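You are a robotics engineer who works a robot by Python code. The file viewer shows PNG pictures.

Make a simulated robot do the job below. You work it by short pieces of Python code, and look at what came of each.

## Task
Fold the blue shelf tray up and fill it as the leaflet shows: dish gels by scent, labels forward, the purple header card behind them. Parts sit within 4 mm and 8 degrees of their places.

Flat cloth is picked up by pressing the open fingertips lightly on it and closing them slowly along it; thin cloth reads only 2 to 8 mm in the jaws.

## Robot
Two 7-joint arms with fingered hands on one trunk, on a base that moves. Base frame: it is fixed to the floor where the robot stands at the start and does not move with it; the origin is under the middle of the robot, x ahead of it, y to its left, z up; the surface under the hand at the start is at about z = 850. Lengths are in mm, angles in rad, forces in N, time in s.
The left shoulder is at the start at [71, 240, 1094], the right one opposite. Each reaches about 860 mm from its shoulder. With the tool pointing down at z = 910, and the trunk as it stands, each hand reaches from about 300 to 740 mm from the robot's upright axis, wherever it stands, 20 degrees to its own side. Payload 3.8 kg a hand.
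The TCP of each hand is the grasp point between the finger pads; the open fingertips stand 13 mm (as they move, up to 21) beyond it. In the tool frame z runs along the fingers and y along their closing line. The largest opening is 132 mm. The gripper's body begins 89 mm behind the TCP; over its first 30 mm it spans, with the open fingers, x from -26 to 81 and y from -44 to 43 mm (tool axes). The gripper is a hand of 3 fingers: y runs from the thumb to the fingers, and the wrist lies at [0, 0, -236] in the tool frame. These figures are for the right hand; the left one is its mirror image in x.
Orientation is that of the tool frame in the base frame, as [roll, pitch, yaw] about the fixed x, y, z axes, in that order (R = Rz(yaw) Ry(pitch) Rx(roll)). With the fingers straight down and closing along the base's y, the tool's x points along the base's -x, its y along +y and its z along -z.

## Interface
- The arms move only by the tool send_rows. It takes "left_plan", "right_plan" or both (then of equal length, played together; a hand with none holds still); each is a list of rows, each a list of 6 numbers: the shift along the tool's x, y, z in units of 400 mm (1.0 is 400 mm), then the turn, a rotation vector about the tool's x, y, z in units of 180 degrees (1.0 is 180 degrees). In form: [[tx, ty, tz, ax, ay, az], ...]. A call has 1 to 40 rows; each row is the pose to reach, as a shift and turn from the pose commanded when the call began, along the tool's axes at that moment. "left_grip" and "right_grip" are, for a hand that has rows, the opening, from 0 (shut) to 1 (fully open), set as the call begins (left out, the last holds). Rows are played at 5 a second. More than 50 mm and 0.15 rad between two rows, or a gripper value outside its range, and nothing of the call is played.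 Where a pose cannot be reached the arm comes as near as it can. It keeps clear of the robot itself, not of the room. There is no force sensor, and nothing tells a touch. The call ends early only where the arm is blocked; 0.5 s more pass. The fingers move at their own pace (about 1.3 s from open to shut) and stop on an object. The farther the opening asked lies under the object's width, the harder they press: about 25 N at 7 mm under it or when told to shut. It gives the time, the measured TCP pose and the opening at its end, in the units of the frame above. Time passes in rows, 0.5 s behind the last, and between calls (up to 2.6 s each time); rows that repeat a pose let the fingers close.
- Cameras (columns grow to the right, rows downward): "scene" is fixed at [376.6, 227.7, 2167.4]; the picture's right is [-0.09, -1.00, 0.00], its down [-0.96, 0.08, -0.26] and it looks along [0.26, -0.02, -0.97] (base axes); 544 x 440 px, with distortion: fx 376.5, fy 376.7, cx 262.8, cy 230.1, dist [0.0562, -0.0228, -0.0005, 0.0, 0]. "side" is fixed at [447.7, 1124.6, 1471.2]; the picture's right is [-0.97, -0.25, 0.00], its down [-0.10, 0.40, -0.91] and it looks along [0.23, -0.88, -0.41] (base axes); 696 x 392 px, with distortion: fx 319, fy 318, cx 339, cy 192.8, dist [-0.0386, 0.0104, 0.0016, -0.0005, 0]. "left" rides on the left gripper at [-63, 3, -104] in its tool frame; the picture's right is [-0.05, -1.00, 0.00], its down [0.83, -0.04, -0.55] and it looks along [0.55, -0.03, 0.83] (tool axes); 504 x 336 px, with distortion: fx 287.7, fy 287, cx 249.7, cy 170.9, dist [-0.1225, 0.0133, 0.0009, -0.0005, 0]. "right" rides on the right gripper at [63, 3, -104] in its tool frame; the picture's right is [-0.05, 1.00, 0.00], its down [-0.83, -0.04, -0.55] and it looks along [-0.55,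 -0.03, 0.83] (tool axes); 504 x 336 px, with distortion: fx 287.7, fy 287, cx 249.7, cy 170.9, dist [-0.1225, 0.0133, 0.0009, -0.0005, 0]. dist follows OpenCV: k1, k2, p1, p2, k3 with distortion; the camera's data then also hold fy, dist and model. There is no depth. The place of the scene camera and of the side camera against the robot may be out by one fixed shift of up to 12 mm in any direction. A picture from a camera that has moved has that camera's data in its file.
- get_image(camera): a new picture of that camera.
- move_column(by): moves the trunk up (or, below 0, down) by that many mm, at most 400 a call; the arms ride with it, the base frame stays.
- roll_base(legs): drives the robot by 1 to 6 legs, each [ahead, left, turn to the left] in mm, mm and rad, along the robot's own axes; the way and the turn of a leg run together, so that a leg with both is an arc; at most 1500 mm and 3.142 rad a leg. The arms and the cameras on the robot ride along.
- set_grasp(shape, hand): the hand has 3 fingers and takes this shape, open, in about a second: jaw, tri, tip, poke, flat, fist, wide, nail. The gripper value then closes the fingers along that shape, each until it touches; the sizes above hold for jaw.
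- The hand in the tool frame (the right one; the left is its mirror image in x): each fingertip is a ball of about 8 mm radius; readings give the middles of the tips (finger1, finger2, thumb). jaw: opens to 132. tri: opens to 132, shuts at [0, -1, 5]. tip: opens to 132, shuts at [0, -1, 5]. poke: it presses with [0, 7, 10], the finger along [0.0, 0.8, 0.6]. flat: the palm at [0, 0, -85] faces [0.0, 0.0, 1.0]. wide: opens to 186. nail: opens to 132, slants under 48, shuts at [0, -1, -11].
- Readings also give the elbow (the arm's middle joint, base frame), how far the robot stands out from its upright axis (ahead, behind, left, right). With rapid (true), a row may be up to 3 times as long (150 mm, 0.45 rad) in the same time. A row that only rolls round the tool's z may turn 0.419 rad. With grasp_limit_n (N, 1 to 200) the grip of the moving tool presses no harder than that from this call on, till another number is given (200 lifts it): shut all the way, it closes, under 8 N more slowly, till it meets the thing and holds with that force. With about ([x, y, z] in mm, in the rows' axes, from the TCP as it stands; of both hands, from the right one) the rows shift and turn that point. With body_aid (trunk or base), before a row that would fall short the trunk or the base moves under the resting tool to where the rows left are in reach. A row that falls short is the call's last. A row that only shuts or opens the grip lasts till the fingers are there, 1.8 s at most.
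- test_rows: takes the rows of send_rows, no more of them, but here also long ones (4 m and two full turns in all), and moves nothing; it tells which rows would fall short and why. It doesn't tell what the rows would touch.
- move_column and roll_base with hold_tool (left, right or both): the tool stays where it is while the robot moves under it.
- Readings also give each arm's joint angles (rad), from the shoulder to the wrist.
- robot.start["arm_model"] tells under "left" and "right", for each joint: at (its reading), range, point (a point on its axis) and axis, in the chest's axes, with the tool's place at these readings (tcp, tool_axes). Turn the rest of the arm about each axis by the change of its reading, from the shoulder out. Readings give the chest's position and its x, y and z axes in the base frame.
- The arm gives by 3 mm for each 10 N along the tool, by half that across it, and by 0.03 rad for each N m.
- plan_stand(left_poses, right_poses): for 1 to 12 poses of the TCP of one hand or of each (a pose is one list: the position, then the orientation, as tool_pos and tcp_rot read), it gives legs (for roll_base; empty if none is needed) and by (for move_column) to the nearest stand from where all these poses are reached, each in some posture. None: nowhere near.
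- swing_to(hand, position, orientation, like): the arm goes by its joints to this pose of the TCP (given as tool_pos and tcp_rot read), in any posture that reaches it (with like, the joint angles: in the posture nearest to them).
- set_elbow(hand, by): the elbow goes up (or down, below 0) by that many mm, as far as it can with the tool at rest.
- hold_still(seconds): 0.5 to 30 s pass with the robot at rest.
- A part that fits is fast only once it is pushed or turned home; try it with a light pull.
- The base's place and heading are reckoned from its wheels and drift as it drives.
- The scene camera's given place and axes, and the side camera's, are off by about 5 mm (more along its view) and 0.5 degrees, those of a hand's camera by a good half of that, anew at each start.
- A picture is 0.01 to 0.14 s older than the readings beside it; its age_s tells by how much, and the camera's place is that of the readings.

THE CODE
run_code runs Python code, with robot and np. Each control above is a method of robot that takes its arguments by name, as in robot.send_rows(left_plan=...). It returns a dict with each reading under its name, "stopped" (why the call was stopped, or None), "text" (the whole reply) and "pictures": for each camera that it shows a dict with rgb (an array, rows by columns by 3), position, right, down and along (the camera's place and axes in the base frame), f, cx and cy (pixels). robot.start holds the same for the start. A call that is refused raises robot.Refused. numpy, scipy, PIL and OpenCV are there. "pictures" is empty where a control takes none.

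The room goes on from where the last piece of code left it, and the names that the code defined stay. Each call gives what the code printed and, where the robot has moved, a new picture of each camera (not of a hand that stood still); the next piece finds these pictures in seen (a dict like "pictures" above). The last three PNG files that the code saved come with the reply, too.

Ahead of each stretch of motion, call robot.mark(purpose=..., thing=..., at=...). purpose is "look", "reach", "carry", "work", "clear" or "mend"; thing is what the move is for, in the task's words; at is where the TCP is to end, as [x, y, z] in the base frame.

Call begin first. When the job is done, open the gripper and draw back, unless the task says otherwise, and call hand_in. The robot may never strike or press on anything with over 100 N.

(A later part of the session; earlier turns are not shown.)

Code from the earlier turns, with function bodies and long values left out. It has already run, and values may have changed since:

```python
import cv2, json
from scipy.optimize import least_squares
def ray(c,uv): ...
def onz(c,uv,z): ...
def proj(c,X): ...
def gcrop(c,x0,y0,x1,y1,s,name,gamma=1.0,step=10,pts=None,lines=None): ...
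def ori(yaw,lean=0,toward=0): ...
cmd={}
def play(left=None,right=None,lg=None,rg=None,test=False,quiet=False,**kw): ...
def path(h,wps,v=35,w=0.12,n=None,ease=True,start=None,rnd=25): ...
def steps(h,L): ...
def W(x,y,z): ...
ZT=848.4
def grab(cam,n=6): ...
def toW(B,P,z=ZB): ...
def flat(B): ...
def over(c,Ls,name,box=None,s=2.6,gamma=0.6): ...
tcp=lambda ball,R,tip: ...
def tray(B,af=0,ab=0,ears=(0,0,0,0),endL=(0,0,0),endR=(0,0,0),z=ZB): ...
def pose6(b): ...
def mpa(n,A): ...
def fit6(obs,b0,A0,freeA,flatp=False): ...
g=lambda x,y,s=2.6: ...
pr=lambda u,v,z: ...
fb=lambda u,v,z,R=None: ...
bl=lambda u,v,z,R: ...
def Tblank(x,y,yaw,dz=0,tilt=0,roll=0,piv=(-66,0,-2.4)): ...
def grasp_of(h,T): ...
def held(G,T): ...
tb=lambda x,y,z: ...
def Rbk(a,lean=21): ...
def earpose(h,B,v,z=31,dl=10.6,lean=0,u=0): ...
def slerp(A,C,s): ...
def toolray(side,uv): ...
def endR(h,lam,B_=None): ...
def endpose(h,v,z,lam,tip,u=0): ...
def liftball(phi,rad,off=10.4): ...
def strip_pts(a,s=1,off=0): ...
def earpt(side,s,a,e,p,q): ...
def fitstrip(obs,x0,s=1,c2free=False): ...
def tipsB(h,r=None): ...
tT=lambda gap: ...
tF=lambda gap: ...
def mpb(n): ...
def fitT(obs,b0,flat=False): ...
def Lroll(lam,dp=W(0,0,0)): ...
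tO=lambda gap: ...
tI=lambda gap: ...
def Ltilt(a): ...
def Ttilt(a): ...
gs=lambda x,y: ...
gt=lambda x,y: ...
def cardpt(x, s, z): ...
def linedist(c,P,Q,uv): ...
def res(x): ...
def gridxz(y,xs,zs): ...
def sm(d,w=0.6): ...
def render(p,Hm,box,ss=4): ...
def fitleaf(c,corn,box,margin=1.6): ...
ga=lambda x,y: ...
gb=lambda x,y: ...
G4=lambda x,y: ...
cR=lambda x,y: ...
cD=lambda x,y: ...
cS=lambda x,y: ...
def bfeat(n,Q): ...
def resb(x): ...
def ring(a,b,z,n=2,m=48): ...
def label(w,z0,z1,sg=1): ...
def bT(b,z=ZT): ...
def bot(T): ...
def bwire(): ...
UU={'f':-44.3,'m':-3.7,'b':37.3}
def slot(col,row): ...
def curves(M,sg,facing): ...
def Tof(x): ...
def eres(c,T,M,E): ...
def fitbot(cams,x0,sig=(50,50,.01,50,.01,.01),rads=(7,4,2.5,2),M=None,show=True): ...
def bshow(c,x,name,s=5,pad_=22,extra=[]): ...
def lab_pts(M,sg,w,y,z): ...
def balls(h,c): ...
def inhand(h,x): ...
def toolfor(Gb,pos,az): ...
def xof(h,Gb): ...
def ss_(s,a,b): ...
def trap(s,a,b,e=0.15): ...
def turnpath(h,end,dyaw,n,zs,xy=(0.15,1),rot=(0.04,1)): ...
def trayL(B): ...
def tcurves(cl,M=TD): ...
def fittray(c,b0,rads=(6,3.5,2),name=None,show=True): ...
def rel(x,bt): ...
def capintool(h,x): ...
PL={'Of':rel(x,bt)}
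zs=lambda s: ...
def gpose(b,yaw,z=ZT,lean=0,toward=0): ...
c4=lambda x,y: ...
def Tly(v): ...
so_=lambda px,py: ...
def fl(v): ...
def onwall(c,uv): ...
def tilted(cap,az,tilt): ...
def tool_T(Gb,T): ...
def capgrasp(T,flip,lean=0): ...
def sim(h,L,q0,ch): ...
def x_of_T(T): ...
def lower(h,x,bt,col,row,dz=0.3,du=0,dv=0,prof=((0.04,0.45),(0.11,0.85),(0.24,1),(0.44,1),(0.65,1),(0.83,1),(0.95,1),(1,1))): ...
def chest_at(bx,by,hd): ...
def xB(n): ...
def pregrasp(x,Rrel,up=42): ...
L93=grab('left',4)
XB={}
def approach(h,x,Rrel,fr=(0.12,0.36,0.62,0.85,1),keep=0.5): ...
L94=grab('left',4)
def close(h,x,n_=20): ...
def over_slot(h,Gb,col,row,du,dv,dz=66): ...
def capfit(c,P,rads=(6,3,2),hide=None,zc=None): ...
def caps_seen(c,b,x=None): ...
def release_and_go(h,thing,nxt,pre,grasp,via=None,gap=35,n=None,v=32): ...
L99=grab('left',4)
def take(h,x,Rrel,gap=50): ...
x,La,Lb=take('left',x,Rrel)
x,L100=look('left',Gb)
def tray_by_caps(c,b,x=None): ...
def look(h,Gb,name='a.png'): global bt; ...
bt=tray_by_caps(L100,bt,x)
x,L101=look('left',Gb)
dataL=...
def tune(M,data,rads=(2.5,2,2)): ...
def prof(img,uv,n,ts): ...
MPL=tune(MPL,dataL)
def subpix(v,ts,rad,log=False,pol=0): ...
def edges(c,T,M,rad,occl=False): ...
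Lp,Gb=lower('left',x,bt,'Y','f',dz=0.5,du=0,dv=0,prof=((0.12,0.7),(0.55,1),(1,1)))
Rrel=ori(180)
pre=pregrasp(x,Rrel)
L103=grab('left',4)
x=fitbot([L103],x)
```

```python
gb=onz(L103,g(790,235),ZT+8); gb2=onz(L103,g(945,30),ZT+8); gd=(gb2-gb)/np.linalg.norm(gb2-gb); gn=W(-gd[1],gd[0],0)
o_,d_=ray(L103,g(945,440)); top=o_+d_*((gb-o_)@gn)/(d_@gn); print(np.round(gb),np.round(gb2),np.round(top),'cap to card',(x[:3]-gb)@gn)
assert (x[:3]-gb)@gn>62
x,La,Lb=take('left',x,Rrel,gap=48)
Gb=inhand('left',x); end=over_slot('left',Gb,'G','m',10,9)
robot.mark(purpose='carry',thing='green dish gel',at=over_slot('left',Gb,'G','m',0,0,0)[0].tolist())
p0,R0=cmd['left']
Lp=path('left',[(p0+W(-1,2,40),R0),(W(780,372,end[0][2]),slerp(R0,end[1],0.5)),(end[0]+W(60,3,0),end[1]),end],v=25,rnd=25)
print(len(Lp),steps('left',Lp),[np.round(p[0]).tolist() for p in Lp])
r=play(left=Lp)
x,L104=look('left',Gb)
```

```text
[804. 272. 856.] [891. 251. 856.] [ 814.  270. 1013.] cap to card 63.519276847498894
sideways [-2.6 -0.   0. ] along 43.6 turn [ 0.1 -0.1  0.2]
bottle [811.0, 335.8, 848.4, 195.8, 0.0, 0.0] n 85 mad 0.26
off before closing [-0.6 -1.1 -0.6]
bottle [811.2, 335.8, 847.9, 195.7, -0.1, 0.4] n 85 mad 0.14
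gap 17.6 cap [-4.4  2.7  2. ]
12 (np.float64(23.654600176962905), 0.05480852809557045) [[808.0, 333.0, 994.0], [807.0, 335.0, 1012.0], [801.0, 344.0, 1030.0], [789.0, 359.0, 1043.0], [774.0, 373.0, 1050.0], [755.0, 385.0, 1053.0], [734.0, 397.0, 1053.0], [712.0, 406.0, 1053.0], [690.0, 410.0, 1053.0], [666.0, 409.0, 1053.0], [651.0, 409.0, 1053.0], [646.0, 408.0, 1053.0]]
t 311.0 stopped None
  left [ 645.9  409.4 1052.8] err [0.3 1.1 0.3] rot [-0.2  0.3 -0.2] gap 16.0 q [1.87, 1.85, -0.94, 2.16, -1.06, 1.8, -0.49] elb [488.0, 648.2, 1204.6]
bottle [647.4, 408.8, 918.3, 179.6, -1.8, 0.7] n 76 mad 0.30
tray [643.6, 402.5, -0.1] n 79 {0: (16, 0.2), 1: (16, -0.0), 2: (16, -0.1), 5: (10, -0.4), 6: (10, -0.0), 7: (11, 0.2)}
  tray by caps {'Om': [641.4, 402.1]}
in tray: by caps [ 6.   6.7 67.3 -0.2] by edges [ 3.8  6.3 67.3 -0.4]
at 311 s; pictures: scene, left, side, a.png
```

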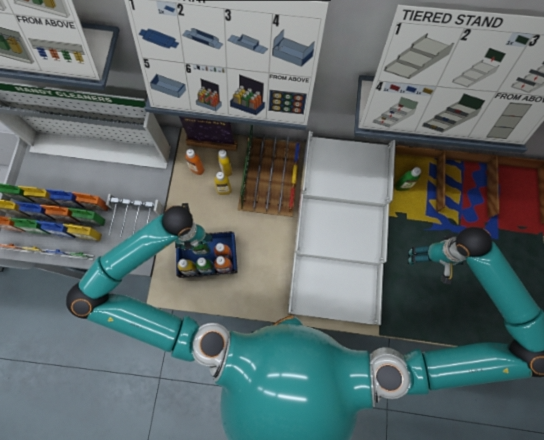

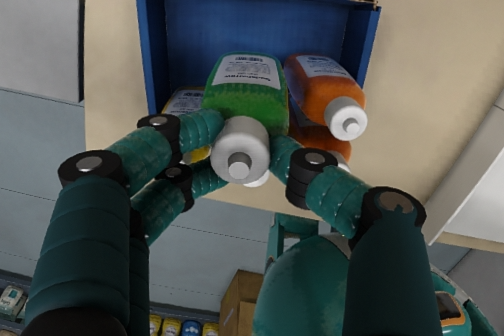

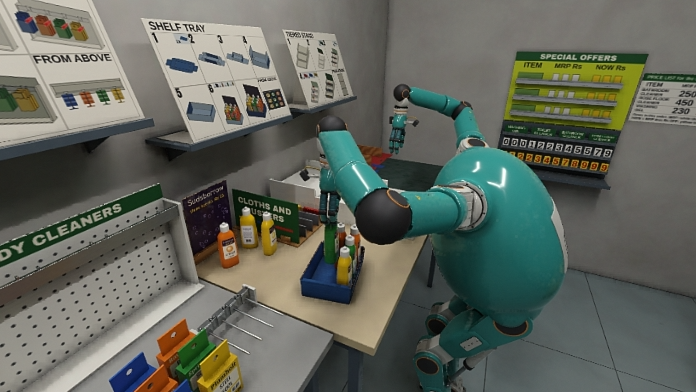

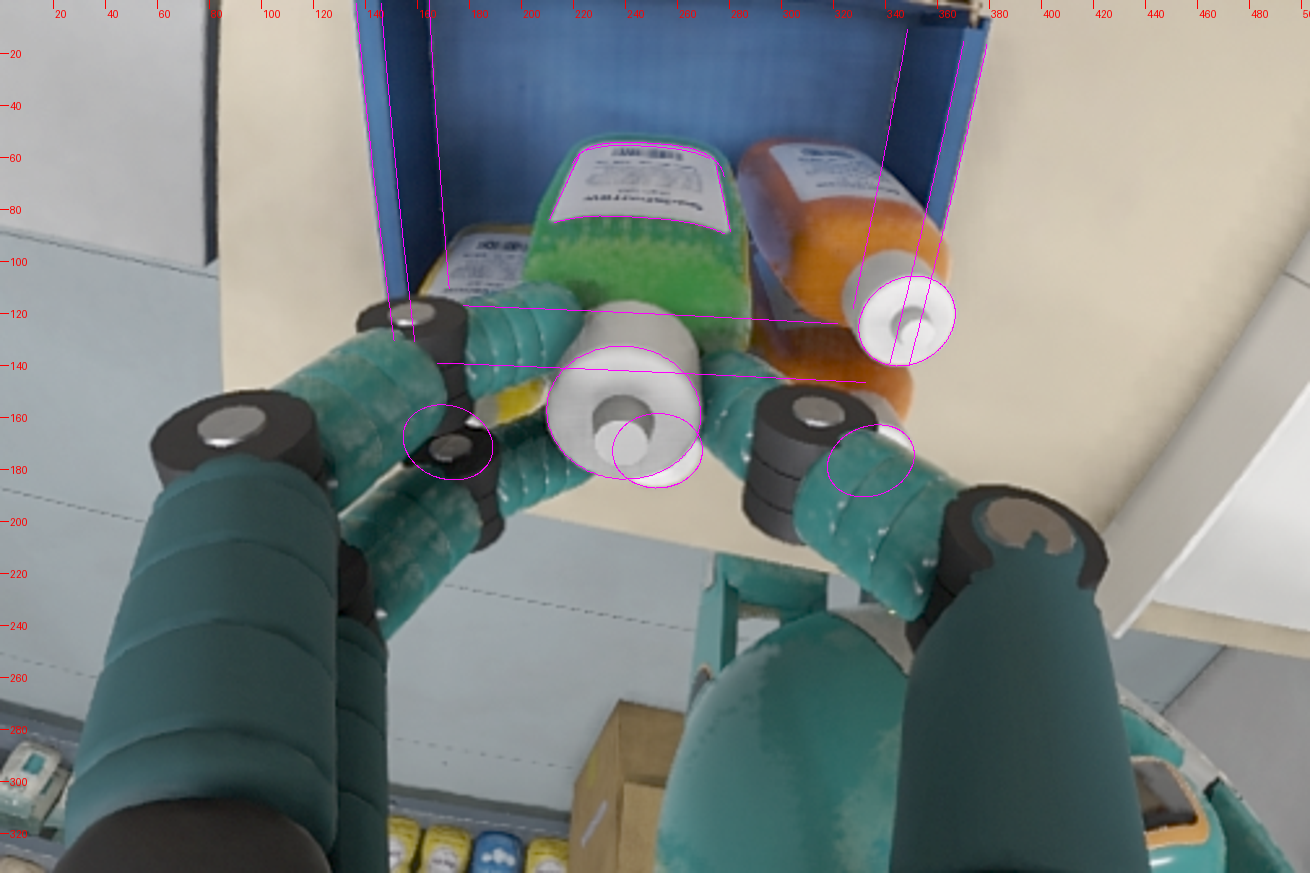

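```python
PROF=((0.02,0.35),(0.08,0.7),(0.2,0.9),(0.42,1),(0.68,1),(0.9,1),(1,1))
Lp,Gb=lower('left',x,bt,'G','m',dz=7,du=2,dv=1.5,prof=PROF)
r=play(left=Lp)
x,L105=look('left',Gb)
```

```text
shift [ -9.3  -9.5 -60.4] turn [ 1.8 -0.7  0.2]
t 312.8 stopped None
  left [634.9 398.7 992.3] err [-1.3 -0.1  0.1] rot [-0.2  0.2  0.2] gap 16.0 q [1.76, 1.86, -0.99, 2.31, -1.17, 1.64, -0.41] elb [486.1, 653.7, 1198.3]
bottle [639.5, 400.5, 858.7, -180.0, -0.3, 0.0] n 77 mad 0.27
tray [641.3, 401.4, -0.2] n 73 {1: (14, 0.7), 2: (15, -0.0), 3: (16, -0.3), 6: (9, -0.5), 7: (9, -0.0), 8: (10, 0.3)}
  tray by caps {'Gf': [642.8, 401.4], 'Om': [642.4, 401.1]}
in tray: by caps [-3.1 -0.7  7.7  0.2] by edges [-1.8 -0.9  7.7  0.2]
at 313 s; pictures: scene, left, side, a.png
```

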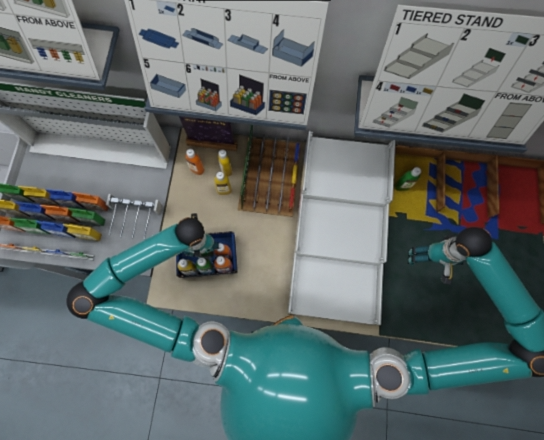

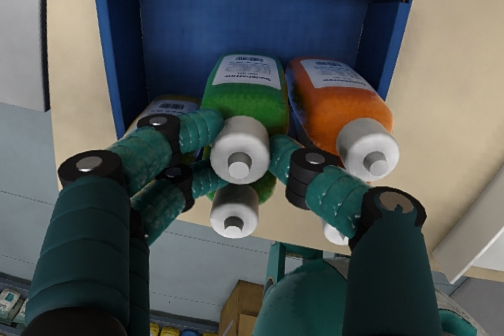

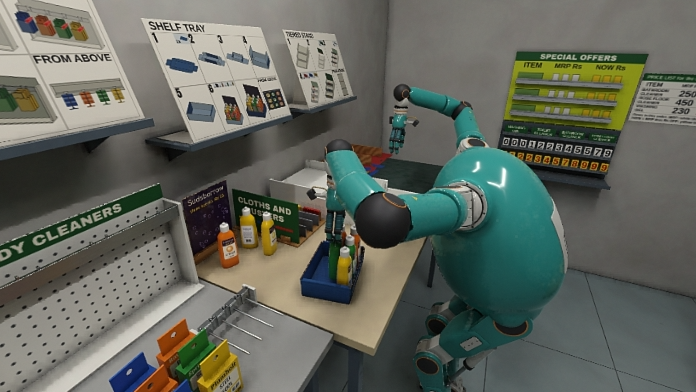

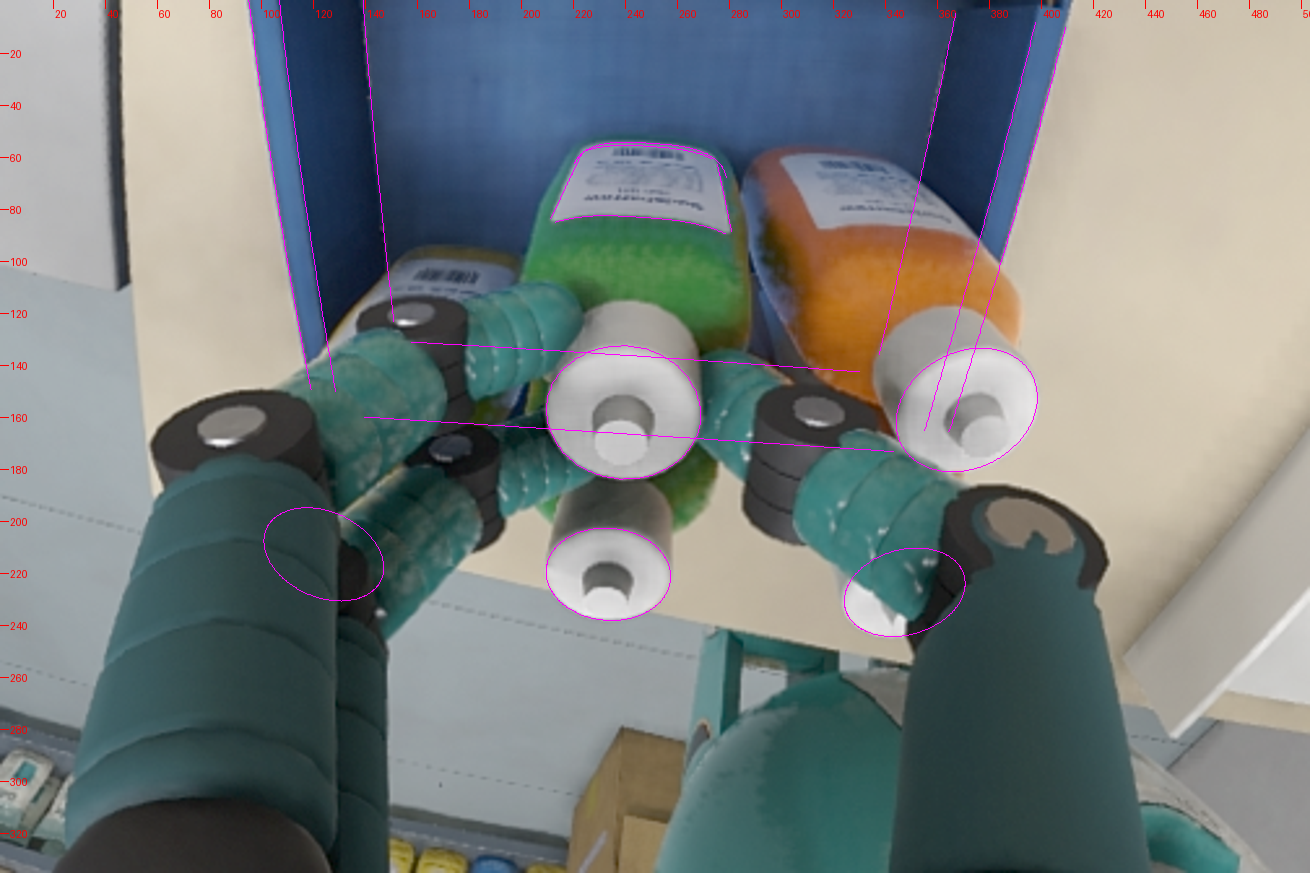

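```python
FIN=((0.3,0.7),(0.75,1),(1,1))
Lp,Gb=lower('left',x,bt,'G','m',dz=0.5,du=-0.2,dv=0,prof=FIN)
r=play(left=Lp)
x,L106=look('left',Gb); e=rel(x,bt)
assert abs(e[0]-UU['m'])<1.8 and abs(e[1])<1.8 and e[2]<2.6
PL['Gm']=e
x=XB['Y_r'].copy(); Rrel=ori(180); pre=pregrasp(x,Rrel)
r=release_and_go('left','green dish gel','yellow dish gel',pre,pregrasp(x,Rrel,0)[0])
L107=grab('left',4); x=fitbot([L107],x); print(capintool('left',x))
over(L107,bot(Tof(x))+[toW(bt,(*PL[k][:2],1))+ring(12.1,12.1,141.7) for k in PL],'b.png')
```

```text
shift [-0.9 -0.1 -7.2] turn [ 0.3 -0.  -0.2]
t 313.7 stopped None
  left [634.2 397.6 985.8] err [-1.2 -1.1  0.8] rot [-0.1  0.2  0.4] gap 16.0 q [1.75, 1.85, -0.99, 2.32, -1.19, 1.64, -0.39] elb [489.3, 649.4, 1199.2]
bottle [638.6, 400.9, 851.8, -180.0, 0.3, 0.3] n 78 mad 0.38
tray [675.7, 401.5, 0.2] n 71 {1: (12, 0.5), 2: (13, -0.6), 3: (13, -1.0), 5: (2, 0.3), 6: (9, -0.1), 7: (9, 0.4), 8: (11, 0.9), 9: (2, -0.1)}
  tray by caps {'Gf': [643.2, 401.1], 'Om': [642.5, 401.5]}
in tray: by caps [-4.2 -0.4  0.8  0.2] by edges [-37.1  -0.4   0.8  -0.2]
15 (np.float64(29.270490941461013), 0.004795432501085791)
t 318.3 stopped None
  left [ 886.1  328.8 1028.2] err [1.3 0.4 0.3] rot [ 0.   0.2 -0. ] gap 35.9 q [2.05, 1.14, -1.24, 1.12, -1.44, 1.83, -0.89] elb [644.1, 490.4, 1185.6]
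bottle [885.2, 330.7, 848.4, 180.1, 0.0, 0.0] n 85 mad 0.23
[ 0.8  1.8 46.3]
at 318 s; pictures: scene, left, side, a.png, b.png
```

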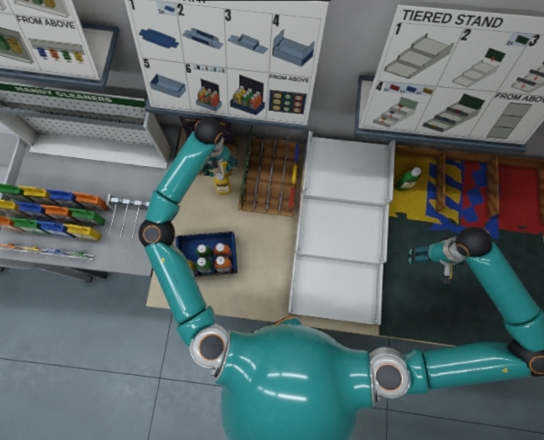

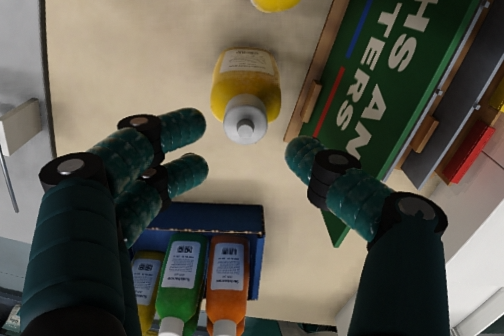

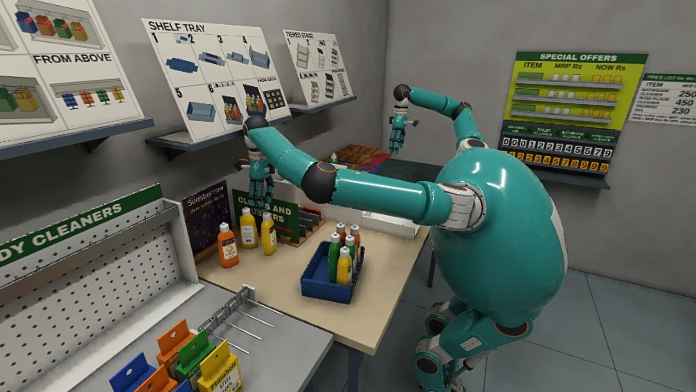

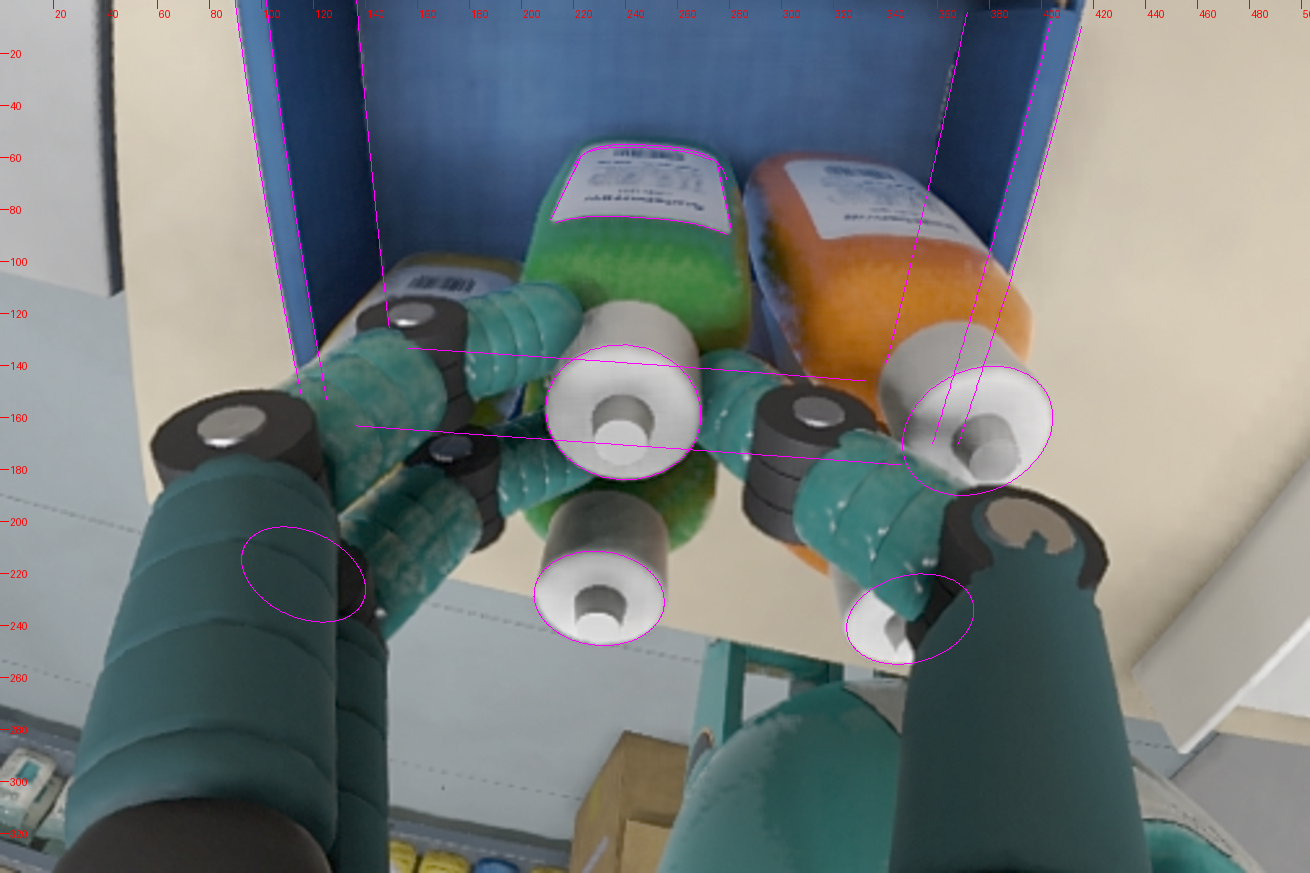

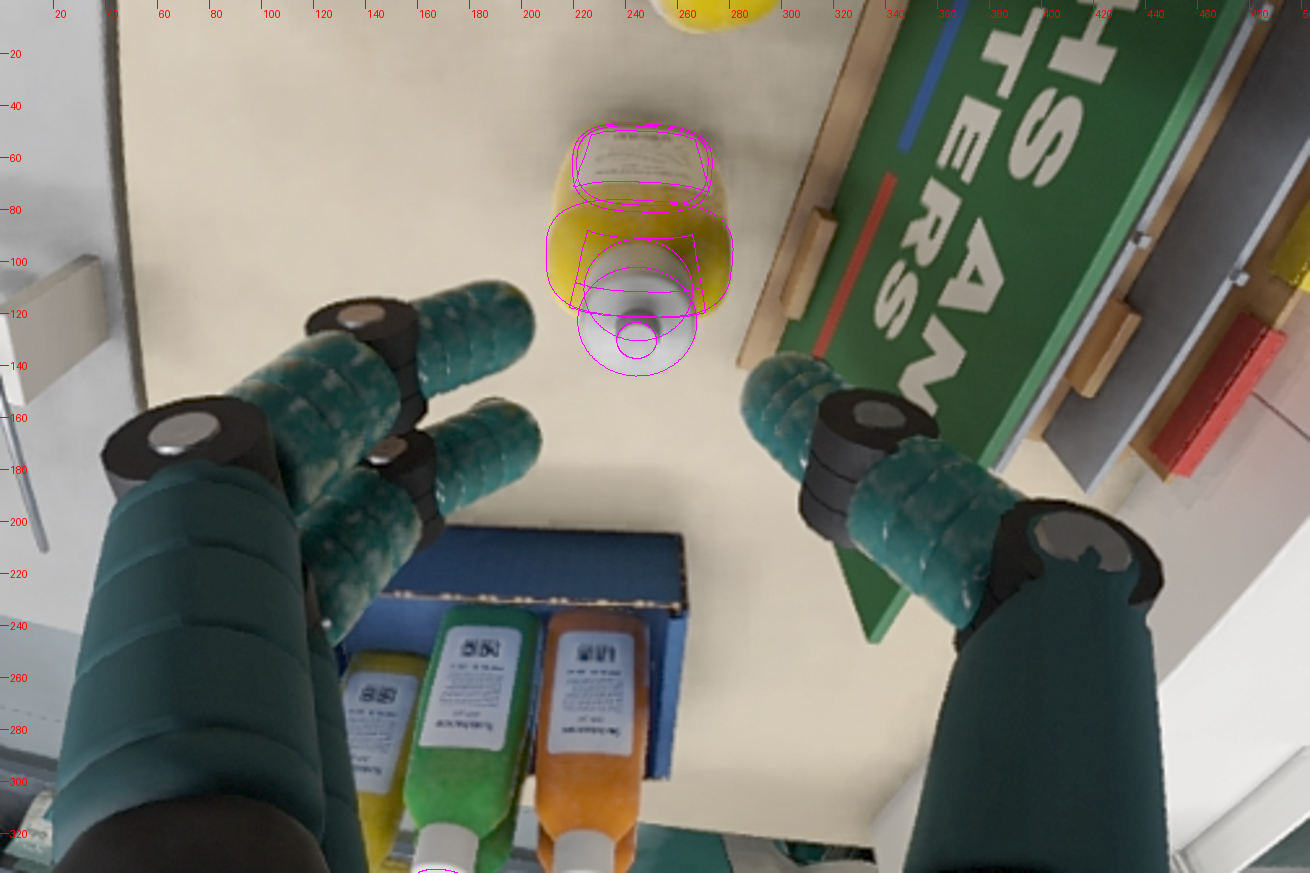

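```python
x,La,Lb=take('left',x,Rrel,gap=48)
Gb=inhand('left',x); end=over_slot('left',Gb,'Y','m',11,11)
robot.mark(purpose='carry',thing='yellow dish gel',at=over_slot('left',Gb,'Y','m',0,0,0)[0].tolist())
p0,R0=cmd['left']
Lp=path('left',[(p0+W(-6,2,38),R0),(W(815,385,end[0][2]),slerp(R0,end[1],0.5)),(end[0]+W(65,2,0),end[1]),end],v=28,rnd=25)
print(len(Lp),steps('left',Lp),[np.round(p[0]).tolist() for p in Lp])
r=play(left=Lp)
x,L108=look('left',Gb)
```

```text
sideways [-2.2 -0.9  0. ] along 42.7 turn [-0.  -0.2  0.5]
bottle [885.2, 330.0, 848.4, 180.2, 0.0, 0.0] n 85 mad 0.17
off before closing [ 0.1 -1.7 -1.7]
bottle [885.2, 328.8, 848.1, 180.2, 0.1, -0.1] n 85 mad 0.21
gap 17.2 cap [-1.6  0.2  2.1]
14 (np.float64(26.919542535850113), 0.001982281169975287) [[881.0, 328.0, 996.0], [875.0, 331.0, 1015.0], [862.0, 343.0, 1030.0], [843.0, 360.0, 1039.0], [824.0, 377.0, 1048.0], [804.0, 394.0, 1052.0], [784.0, 412.0, 1053.0], [764.0, 429.0, 1053.0], [743.0, 447.0, 1053.0], [723.0, 463.0, 1053.0], [699.0, 471.0, 1053.0], [672.0, 471.0, 1053.0], [655.0, 471.0, 1053.0], [649.0, 470.0, 1053.0]]
t 324.8 stopped None
  left [ 647.5  469.5 1052.9] err [-1.3 -0.8  0.3] rot [0.1 0.2 0.1] gap 17.2 q [1.91, 2.01, -1.04, 2.1, -1.08, 1.81, -0.72] elb [442.7, 666.9, 1206.7]
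bottle [647.1, 468.4, 917.1, 180.7, -0.6, 1.0] n 82 mad 0.16
tray [643.4, 401.7, 0.2] n 50 {0: (8, -0.0), 1: (7, -0.4), 2: (8, 0.0), 5: (9, -0.5), 6: (9, 0.2), 7: (9, 0.7)}
  tray by caps {'Of': [642.1, 402.3], 'Om': [642.3, 401.6], 'Gm': [644.2, 401.6]}
in tray: by caps [ 4.  66.6 66.1  0.9] by edges [ 3.9 66.7 66.1  0.5]
at 325 s; pictures: scene, left, side, a.png
```

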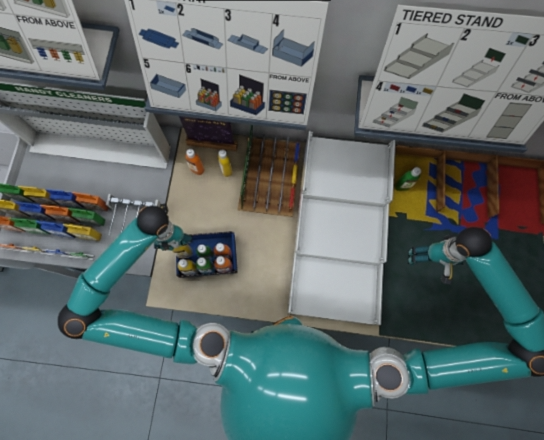

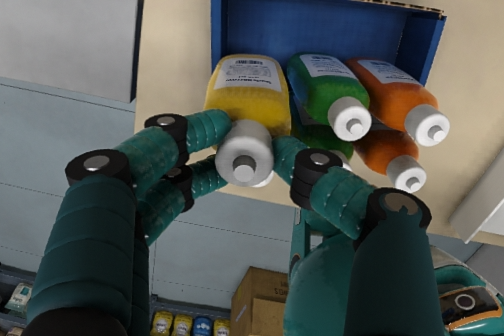

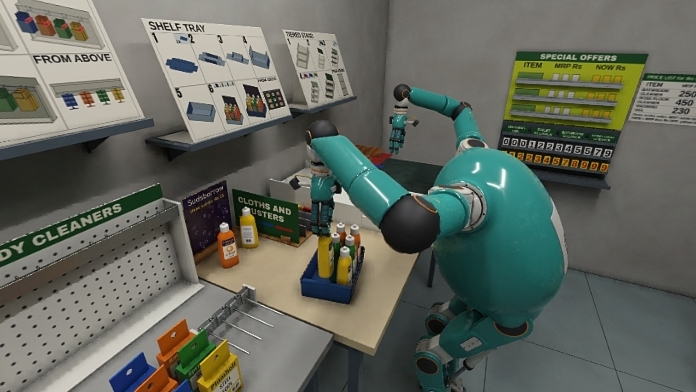

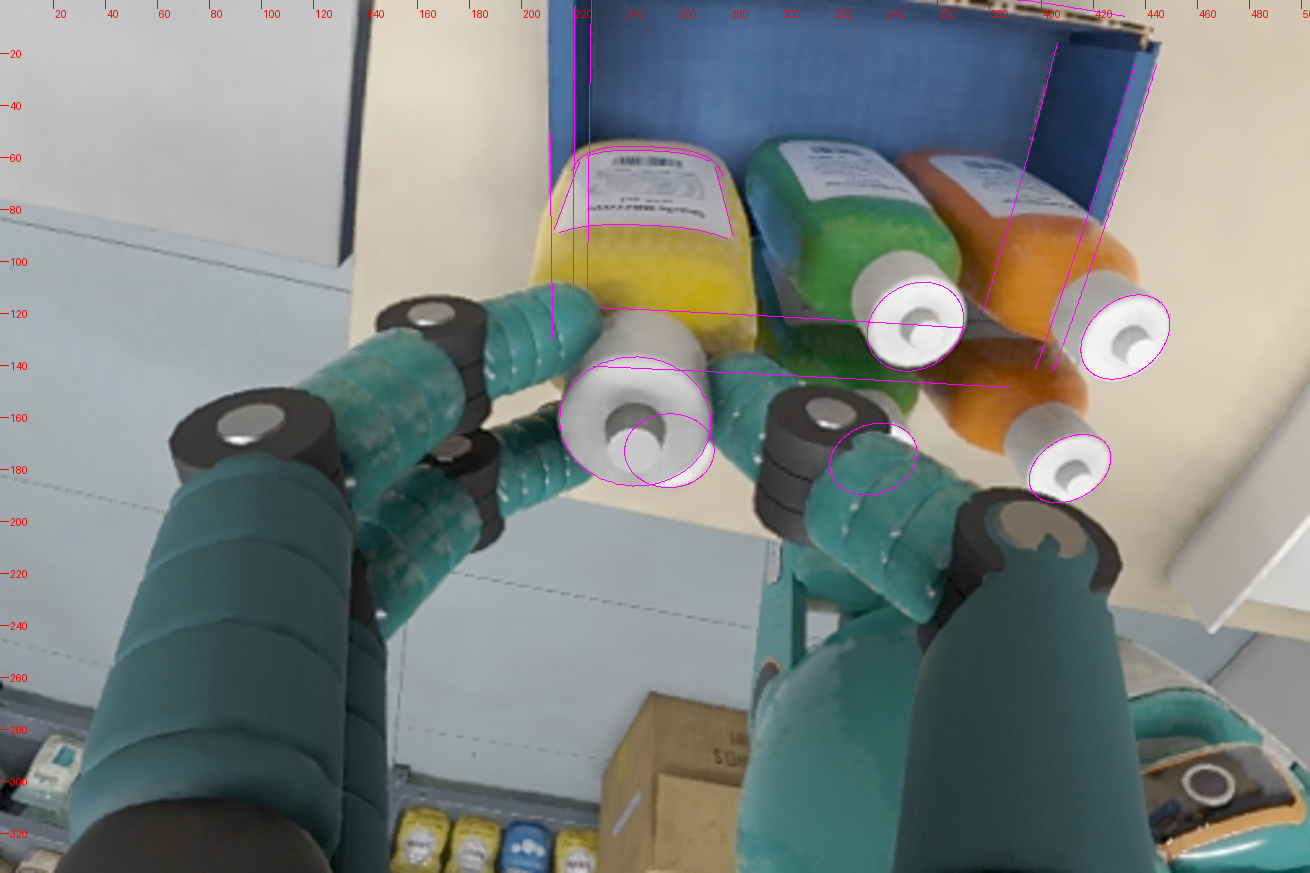

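```python
Lp,Gb=lower('left',x,bt,'Y','m',dz=7,du=1.5,dv=0.5,prof=((0.02,0.4),(0.08,0.8),(0.2,1),(0.42,1),(0.68,1),(0.9,1),(1,1)))
r=play(left=Lp,quiet=True)
x,L109=look('left',Gb); e=rel(x,bt); assert abs(e[0]-UU['m'])<4.5 and abs(e[1]-58.2)<4
Lp,Gb=lower('left',x,bt,'Y','m',dz=0.5,du=0,dv=0,prof=FIN)
r=play(left=Lp)
x,L110=look('left',Gb)
```

```text
shift [ -8.5  -9.2 -59.1] turn [ 0.6 -1.  -0.9]
bottle [641.5, 459.9, 857.3, 179.9, -0.4, -0.1] n 85 mad 0.13
tray [611.7, 400.7, 0.3] n 34 {0: (5, 0.0), 1: (8, -0.2), 2: (10, 0.1), 3: (2, 0.0), 5: (4, -0.3), 6: (4, 0.2), 7: (1, 0.9)}
  tray by caps {'Of': [643.5, 402.2], 'Om': [643.5, 401.5], 'Yf': [644.0, 402.1], 'Gm': [645.3, 401.5]}
in tray: by caps [-2.8 58.   6.3  0.1] by edges [30.1 59.   6.3 -0.5]
shift [-0.8 -0.8 -5.8] turn [ 0.4  0.1 -0.1]
t 327.5 stopped None
  left [639.7 460.2 987.4] err [ 0.1 -0.1 -0.3] rot [ 0.  -0.1 -0.1] gap 17.1 q [1.8, 2.06, -1.12, 2.26, -1.17, 1.59, -0.69] elb [430.2, 671.3, 1210.9]
bottle [640.9, 462.2, 851.9, 180.0, 0.1, 0.0] n 85 mad 0.12
tray [617.5, 403.1, 0.2] n 42 {0: (6, -0.0), 1: (10, -0.3), 2: (10, -0.0), 3: (1, 0.0), 5: (5, -0.3), 6: (5, 0.5), 7: (5, 1.2)}
  tray by caps {'Of': [643.1, 403.8], 'Om': [643.3, 403.1], 'Yf': [643.3, 404.0]}
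in tray: by caps [-2.5 58.6  0.9  0.2] by edges [23.6 59.   0.9 -0.2]
at 327 s; pictures: scene, left, side, a.png
```

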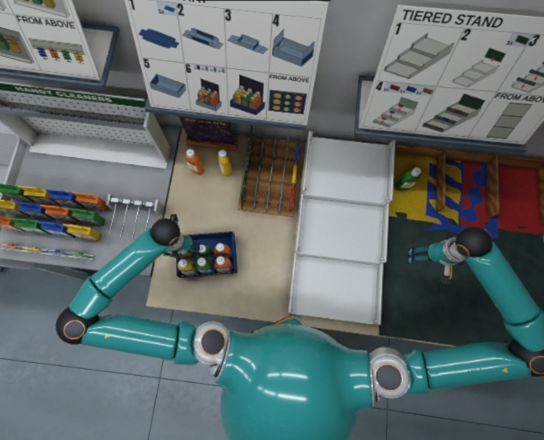

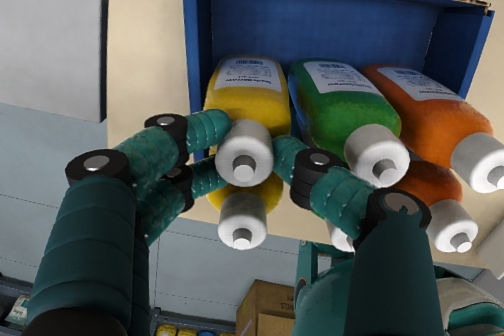

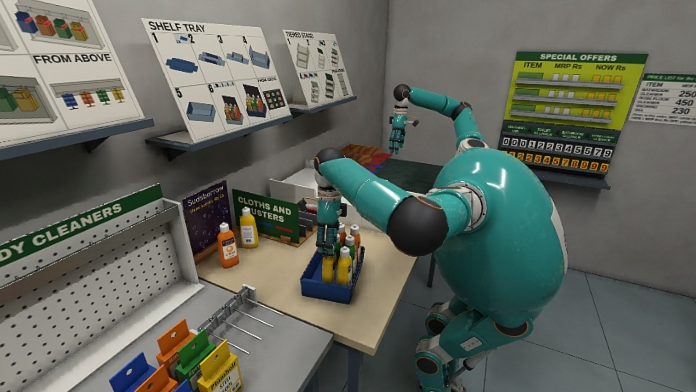

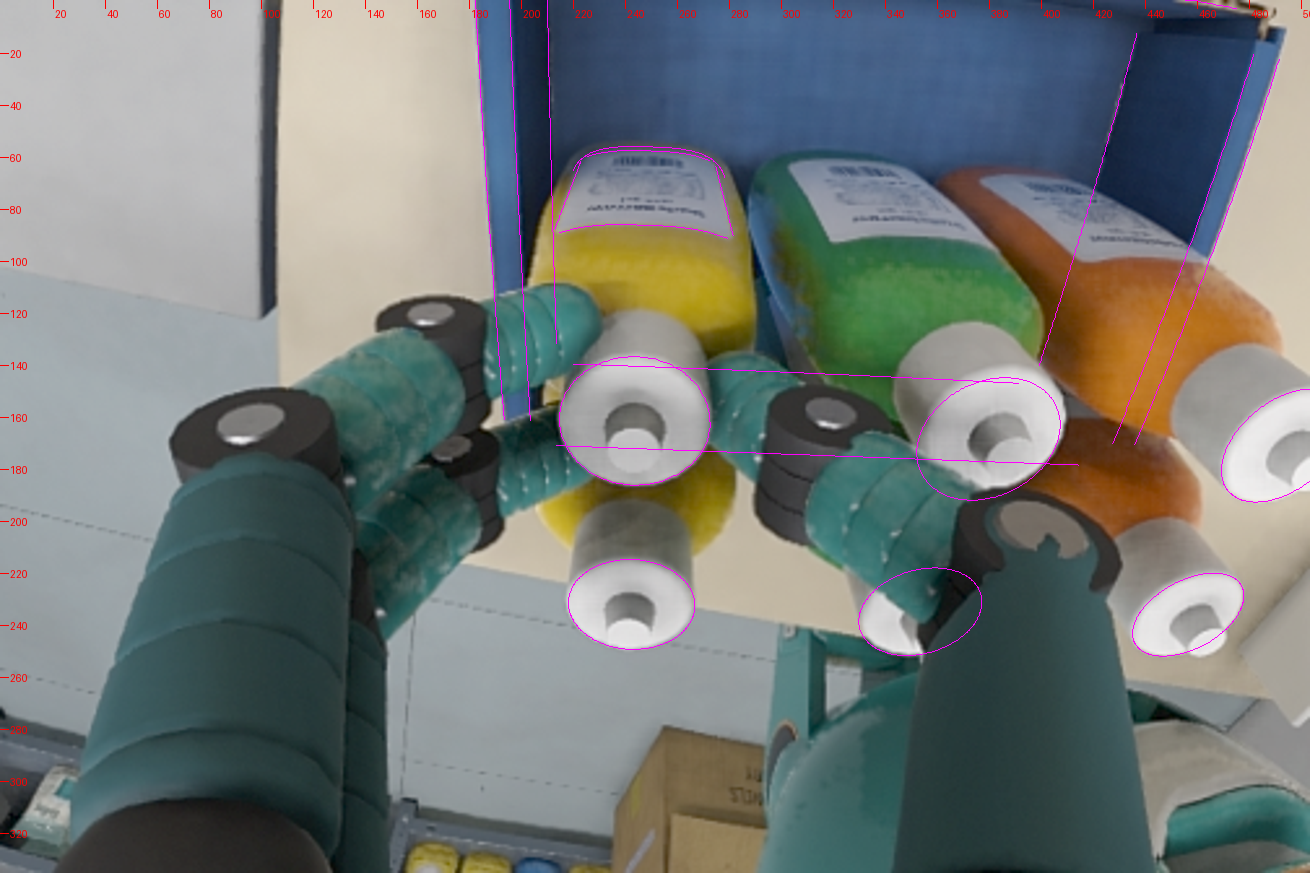

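```python
PL['Ym']=rel(x,bt); PL['Gm'][0]+=1.2
x=xB('O_back'); x[:2]+=[1.5,1.5]; Rrel=ori(180,19,0); pre=pregrasp(x,Rrel,38)
SH0=W(982,493,1240); SHn=W(-0.979,0.205,0)
def shelf_clear(p,R):
    out=[]
    for v_,r_ in (((0,0,-236),37),((0,0,-180),38),((0,0,-130),45)):
        w=p+R@W(*v_); a=(w-SH0)@SHn; b=1240-w[2]; out.append((np.hypot(a,b) if a>0 and b>0 else max(a,b))-r_)
    return round(min(out))
R=cmd['left'][1]; via=[(pre[0]+W(-70,12,22),slerp(R,pre[1],0.95))]
Lt=path('left',[(cmd['left'][0]+W(0,0,62),R)]+via+[pre]); print([shelf_clear(*q_) for q_ in Lt],shelf_clear(*pregrasp(x,Rrel,0)))
assert min(shelf_clear(*q_) for q_ in Lt)>15
r=release_and_go('left','yellow dish gel','orange dish gel',pre,pregrasp(x,Rrel,0)[0],via=via,v=30)
L111=grab('left',4); D111=grab('side',3)
over(L111,bot(Tof(x))+bot(Tof(XB['Y_back'])),'a.png'); gcrop(D111,170,80,340,290,5,'b.png',0.8,step=20)
```

```text
[293, 293, 279, 253, 226, 199, 172, 145, 119, 94, 70, 44, 31, 26] 33
18 (np.float64(28.19024911435779), 0.07151763480645146)
t 332.6 stopped None
  left [ 973.2  426.6 1022.8] err [-0.9  2.9 -0.9] rot [0.3 0.1 0. ] gap 35.3 q [1.92, 1.26, -1.15, 0.89, -1.45, 1.52, -1.91] elb [629.2, 531.3, 1169.1]
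at 333 s; pictures: scene, left, side, a.png, b.png
```

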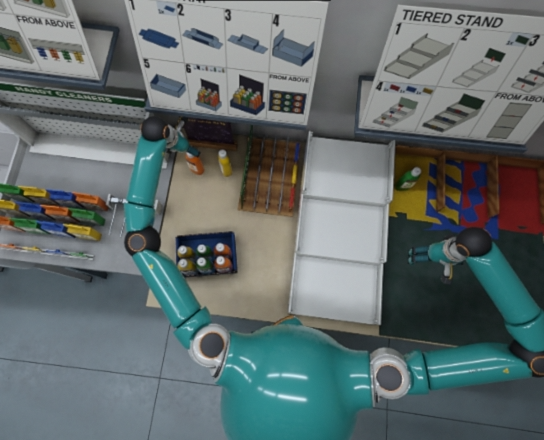

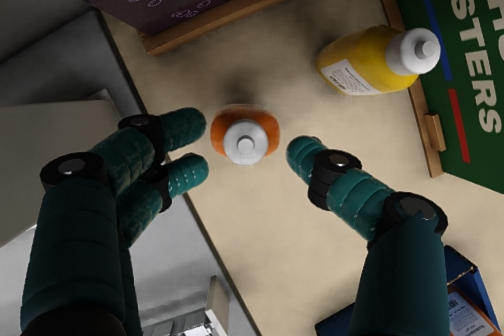

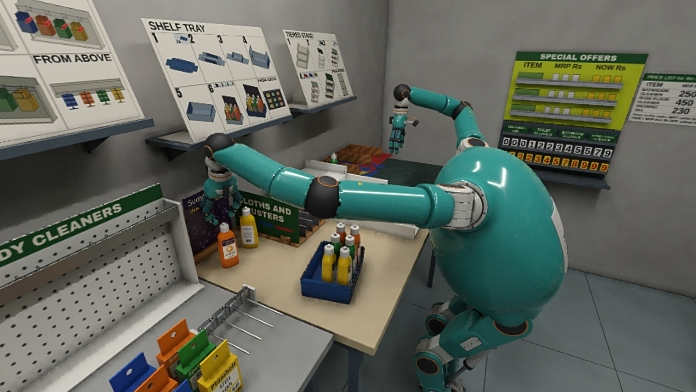

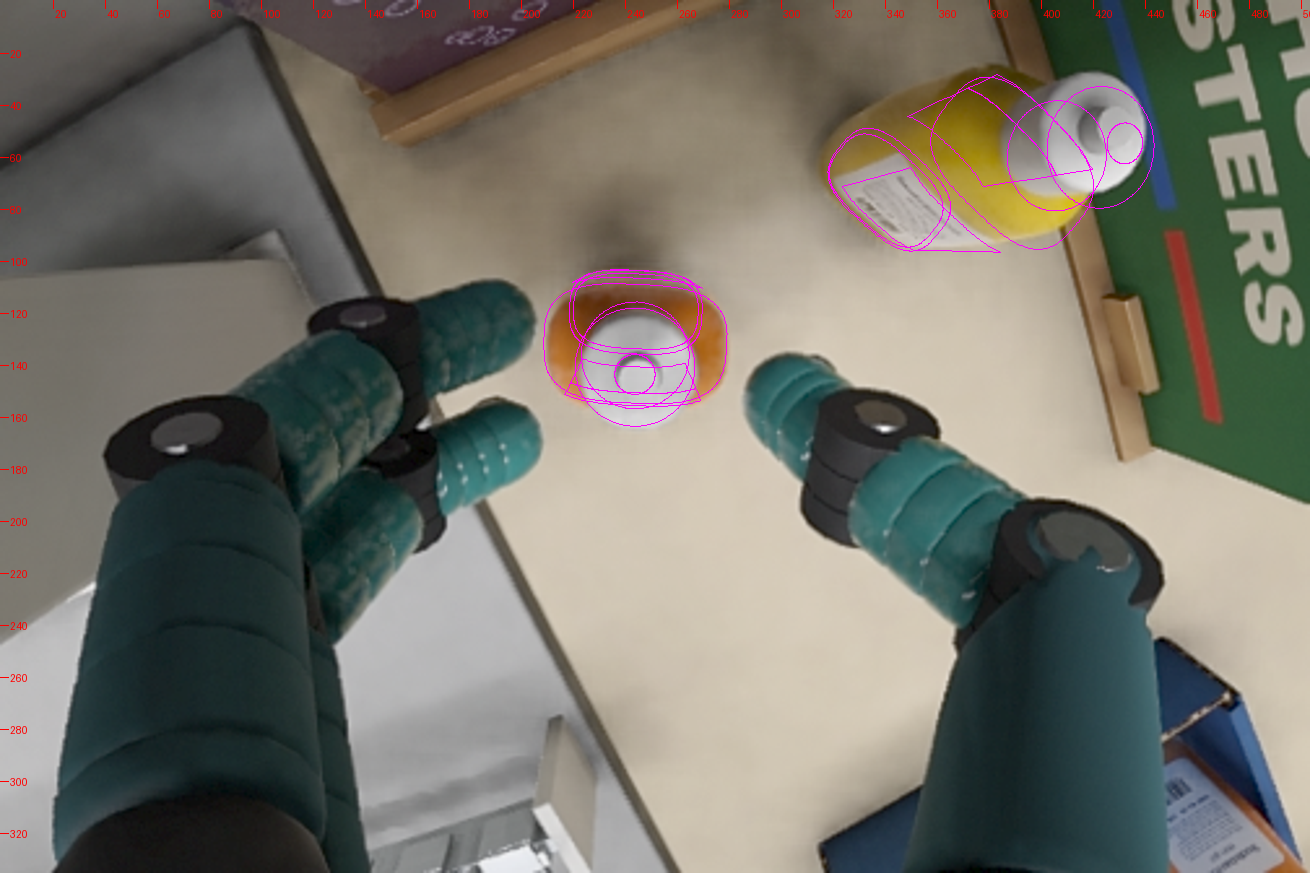

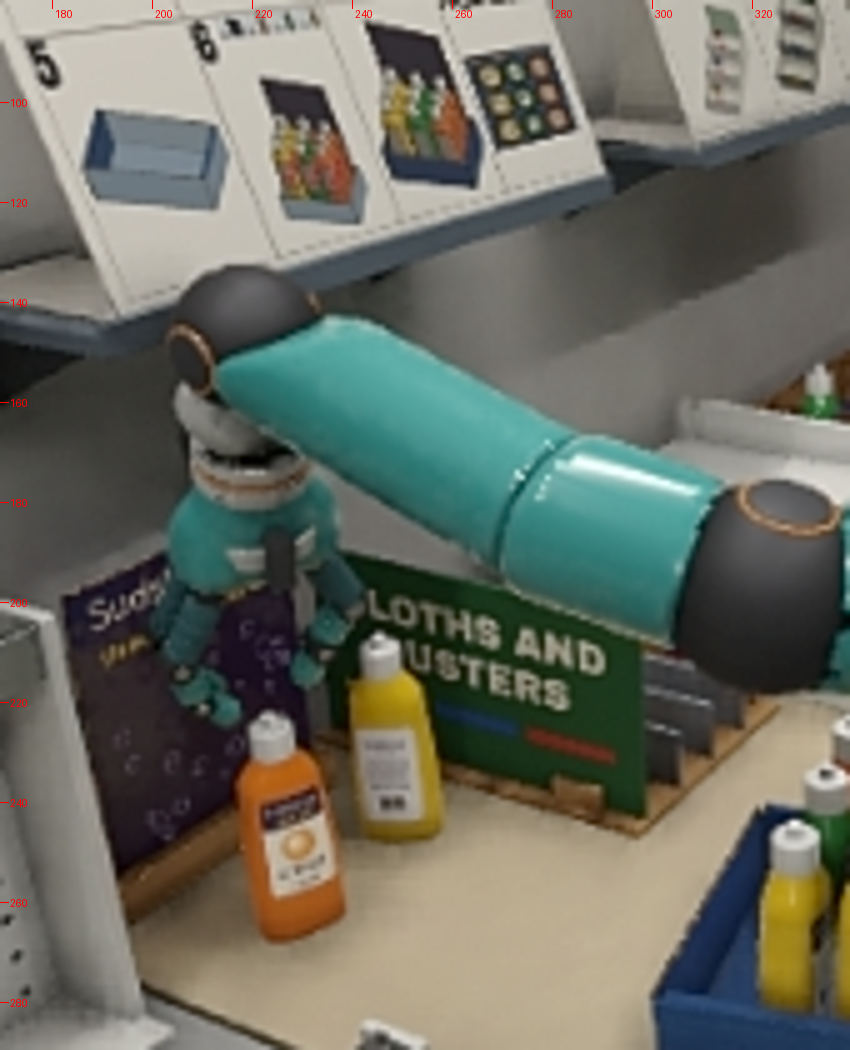

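```python
from scipy.interpolate import PchipInterpolator as PI
ZS=np.array([1.5,5,15,40,70,95,106,116,124.]); 
BP=np.r_[[24.3,25.8,26,26,25.5,24.3,22.5,17,11],[15.5,17,17.5,17.5,17,16.2,15.3,13,11],[3.2,3.0,2.6]]
ZZ=np.r_[1.5,3,5,8,12,np.arange(18,96,8),np.arange(98,125,2.)]; TT=np.linspace(0,2*np.pi,72,endpoint=False)
def body(bp,z=None,t=None):
    if z is None: z,t=[a.ravel() for a in np.meshgrid(ZZ,TT,indexing='ij')]
    a=PI(ZS,bp[:9])(z); b=PI(ZS,bp[9:18])(z); n=np.interp(z,[0,70,104,124],[bp[18],bp[19],bp[20],2])
    r=(abs(np.cos(t))**n+abs(np.sin(t))**n)**(-1/n); return np.c_[b*r*np.cos(t),a*r*np.sin(t),z],z,t
def sil(c,T,bp,rad,skip=None,step=2.5):
    P_,z,t=body(bp); uv=proj(c,T[0]+P_@T[1].T); hi=cv2.convexHull(uv.astype('f4'),returnPoints=False)[:,0]; cen=uv.mean(0)
    img=cv2.GaussianBlur(c['rgb'].astype('f4'),(0,0),0.6); ts=np.arange(-rad-.5,rad+.51,.25); o=[]
    cap=cv2.convexHull(proj(c,T[0]+np.vstack([ring(13,13,143),ring(13,13,123)])@T[1].T).astype('f4')); acc=0
    for i,j in zip(hi,np.roll(hi,-1)):
        d=uv[j]-uv[i]; Ln=np.linalg.norm(d)
        if Ln<1e-6: continue
        n=np.array([-d[1],d[0]])/Ln; n*=np.sign(n@(uv[i]-cen))
        for f_ in np.arange(step-acc,Ln,step)/Ln:
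            p=uv[i]+f_*d
            if not(5<p[0]<498 and 5<p[1]<330) or cv2.pointPolygonTest(cap,tuple(map(float,p)),True)>-rad-1: continue
            v=prof(img,p,n,ts)
            if ((v[:,1]>v[:,0]*1.3)&(v[:,2]>v[:,0]*1.25)&(v[:,2]>.85*v[:,1])&(v[:,2]<1.25*v[:,1])).any(): continue
            t_,g_=subpix(v,ts,rad,pol=-1)
            if g_<4: continue
            dt=(t[j]-t[i]+np.pi)%(2*np.pi)-np.pi; o.append((z[i]+f_*(z[j]-z[i]),t[i]+f_*dt,*(p+t_*n),*n))
        acc=(acc+Ln)%step
    return np.array(o)
def sres(c,T,bp,o): 
    uv=proj(c,T[0]+body(bp,o[:,0],o[:,1])[0]@T[1].T); return ((uv-o[:,2:4])*o[:,4:6]).sum(1)
MP=MPL
xYb=fitbot([L111],XB['Y_back']+[2.5,0.5,0,0,0,0],rads=(5,3,2,2))
sd_=[(L94,dataL[0][1]),(L93,dataL[2][1]),(L93,dataL[6][1]),(L99,dataL[3][1]),(L99,dataL[4][1]),(L111,xYb),(L94,fitbot([L94],dataL[7][1])),(L107,fitbot([L107],XB['Y_r'])),(L103,fitbot([L103],XB['G_mid']+[2,1,0,0,0,0]))]
B0=BP.copy()
for rad in (3,2,2):
    Os=[sil(c,Tof(x_),BP,rad) for c,x_ in sd_]
    s=least_squares(lambda bp:np.r_[np.concatenate([sres(c,Tof(x_),bp,o) for (c,x_),o in zip(sd_,Os)]),(bp-B0)/np.r_[[.7]*18,[.25]*3],np.diff(bp[1:6]-B0[1:6],2)*4,np.diff(bp[10:15]-B0[10:15],2)*4],BP,loss='soft_l1',f_scale=.5); BP=s.x
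print(np.round(BP,1),[len(o) for o in Os],np.median(abs(s.fun)))
def hull(c,T):
    uv=proj(c,T[0]+body(BP)[0]@T[1].T); h_=cv2.convexHull(uv.astype('f4'))[:,0]; return np.vstack([h_,h_[:1]])
def fitsil(c,x0,sig=(50,50,.01,50,.01,.01),rads=(5,3,2,2),name=None,bias=None):
    x0=np.array(x0,float); x=x0.copy(); RG=ring(MP['cr'],MP['cr'],MP['hc'],2,28)
    for rad in rads:
        o=sil(c,Tof(x),BP,rad); E=edges(c,Tof(x),MP,rad); kk=len(curves(MP,E[0],E[1]))-1; E=(E[0],E[1],[e for e in E[2] if e[0]==kk])
        s=least_squares(lambda x:np.r_[sres(c,Tof(x),BP,o),eres(c,Tof(x),MP,E),(x-x0)/np.array(sig)],x,loss='soft_l1',f_scale=.5); x=s.x
    print('outline',np.round(x,1).tolist(),len(o),len(E[2]),'mad %.2f'%np.median(abs(s.fun[:-6])))
    if name:
        T=Tof(x); H_=hull(c,T); a=np.maximum(H_.min(0)-25,0).astype(int); b=(H_.max(0)+30).astype(int)
        gcrop(c,a[0],a[1],min(b[0],504),min(b[1],336),7,name,0.7,step=20,pts=o[:,2:4],lines=[H_,proj(c,T[0]+RG@T[1].T)])
    return x
x=fitsil(L111,x,name='a.png'); print(capintool('left',x)); fitsil(L111,x,sig=(50,50,.01,50,5,5)); fitsil(L94,dataL[0][1],sig=(50,50,.01,50,5,5),name='b.png')
```

```text
bottle [964.3, 319.2, 848.4, 287.5, 0.0, 0.0] n 84 mad 0.17
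bottle [881.2, 416.9, 848.4, 165.8, -0.0, -0.0] n 101 mad 0.35
bottle [885.2, 330.7, 848.4, 180.1, 0.0, 0.0] n 85 mad 0.23
bottle [809.8, 336.5, 848.4, 195.8, 0.0, 0.0] n 85 mad 0.13
[24.3 26.1 26.1 25.8 24.9 23.4 23.2 19.8 10.9 15.5 17.2 17.5 17.4 16.9 16.2 16.2 14.3 10.9  3.2  3.3  2.7] [98, 78, 94, 78, 86, 74, 100, 79, 76] 0.36630090000171234
outline [975.8, 425.4, 848.4, 138.2, 0.0, -0.0] 58 29 mad 0.45
[10.5  0.5 39.6]
outline [972.2, 428.7, 848.4, 142.6, 1.4, 1.5] 58 29 mad 0.36
outline [814.6, 434.4, 848.4, 242.2, 0.1, 0.0] 99 29 mad 0.25
at 333 s; pictures: a.png, b.png
```

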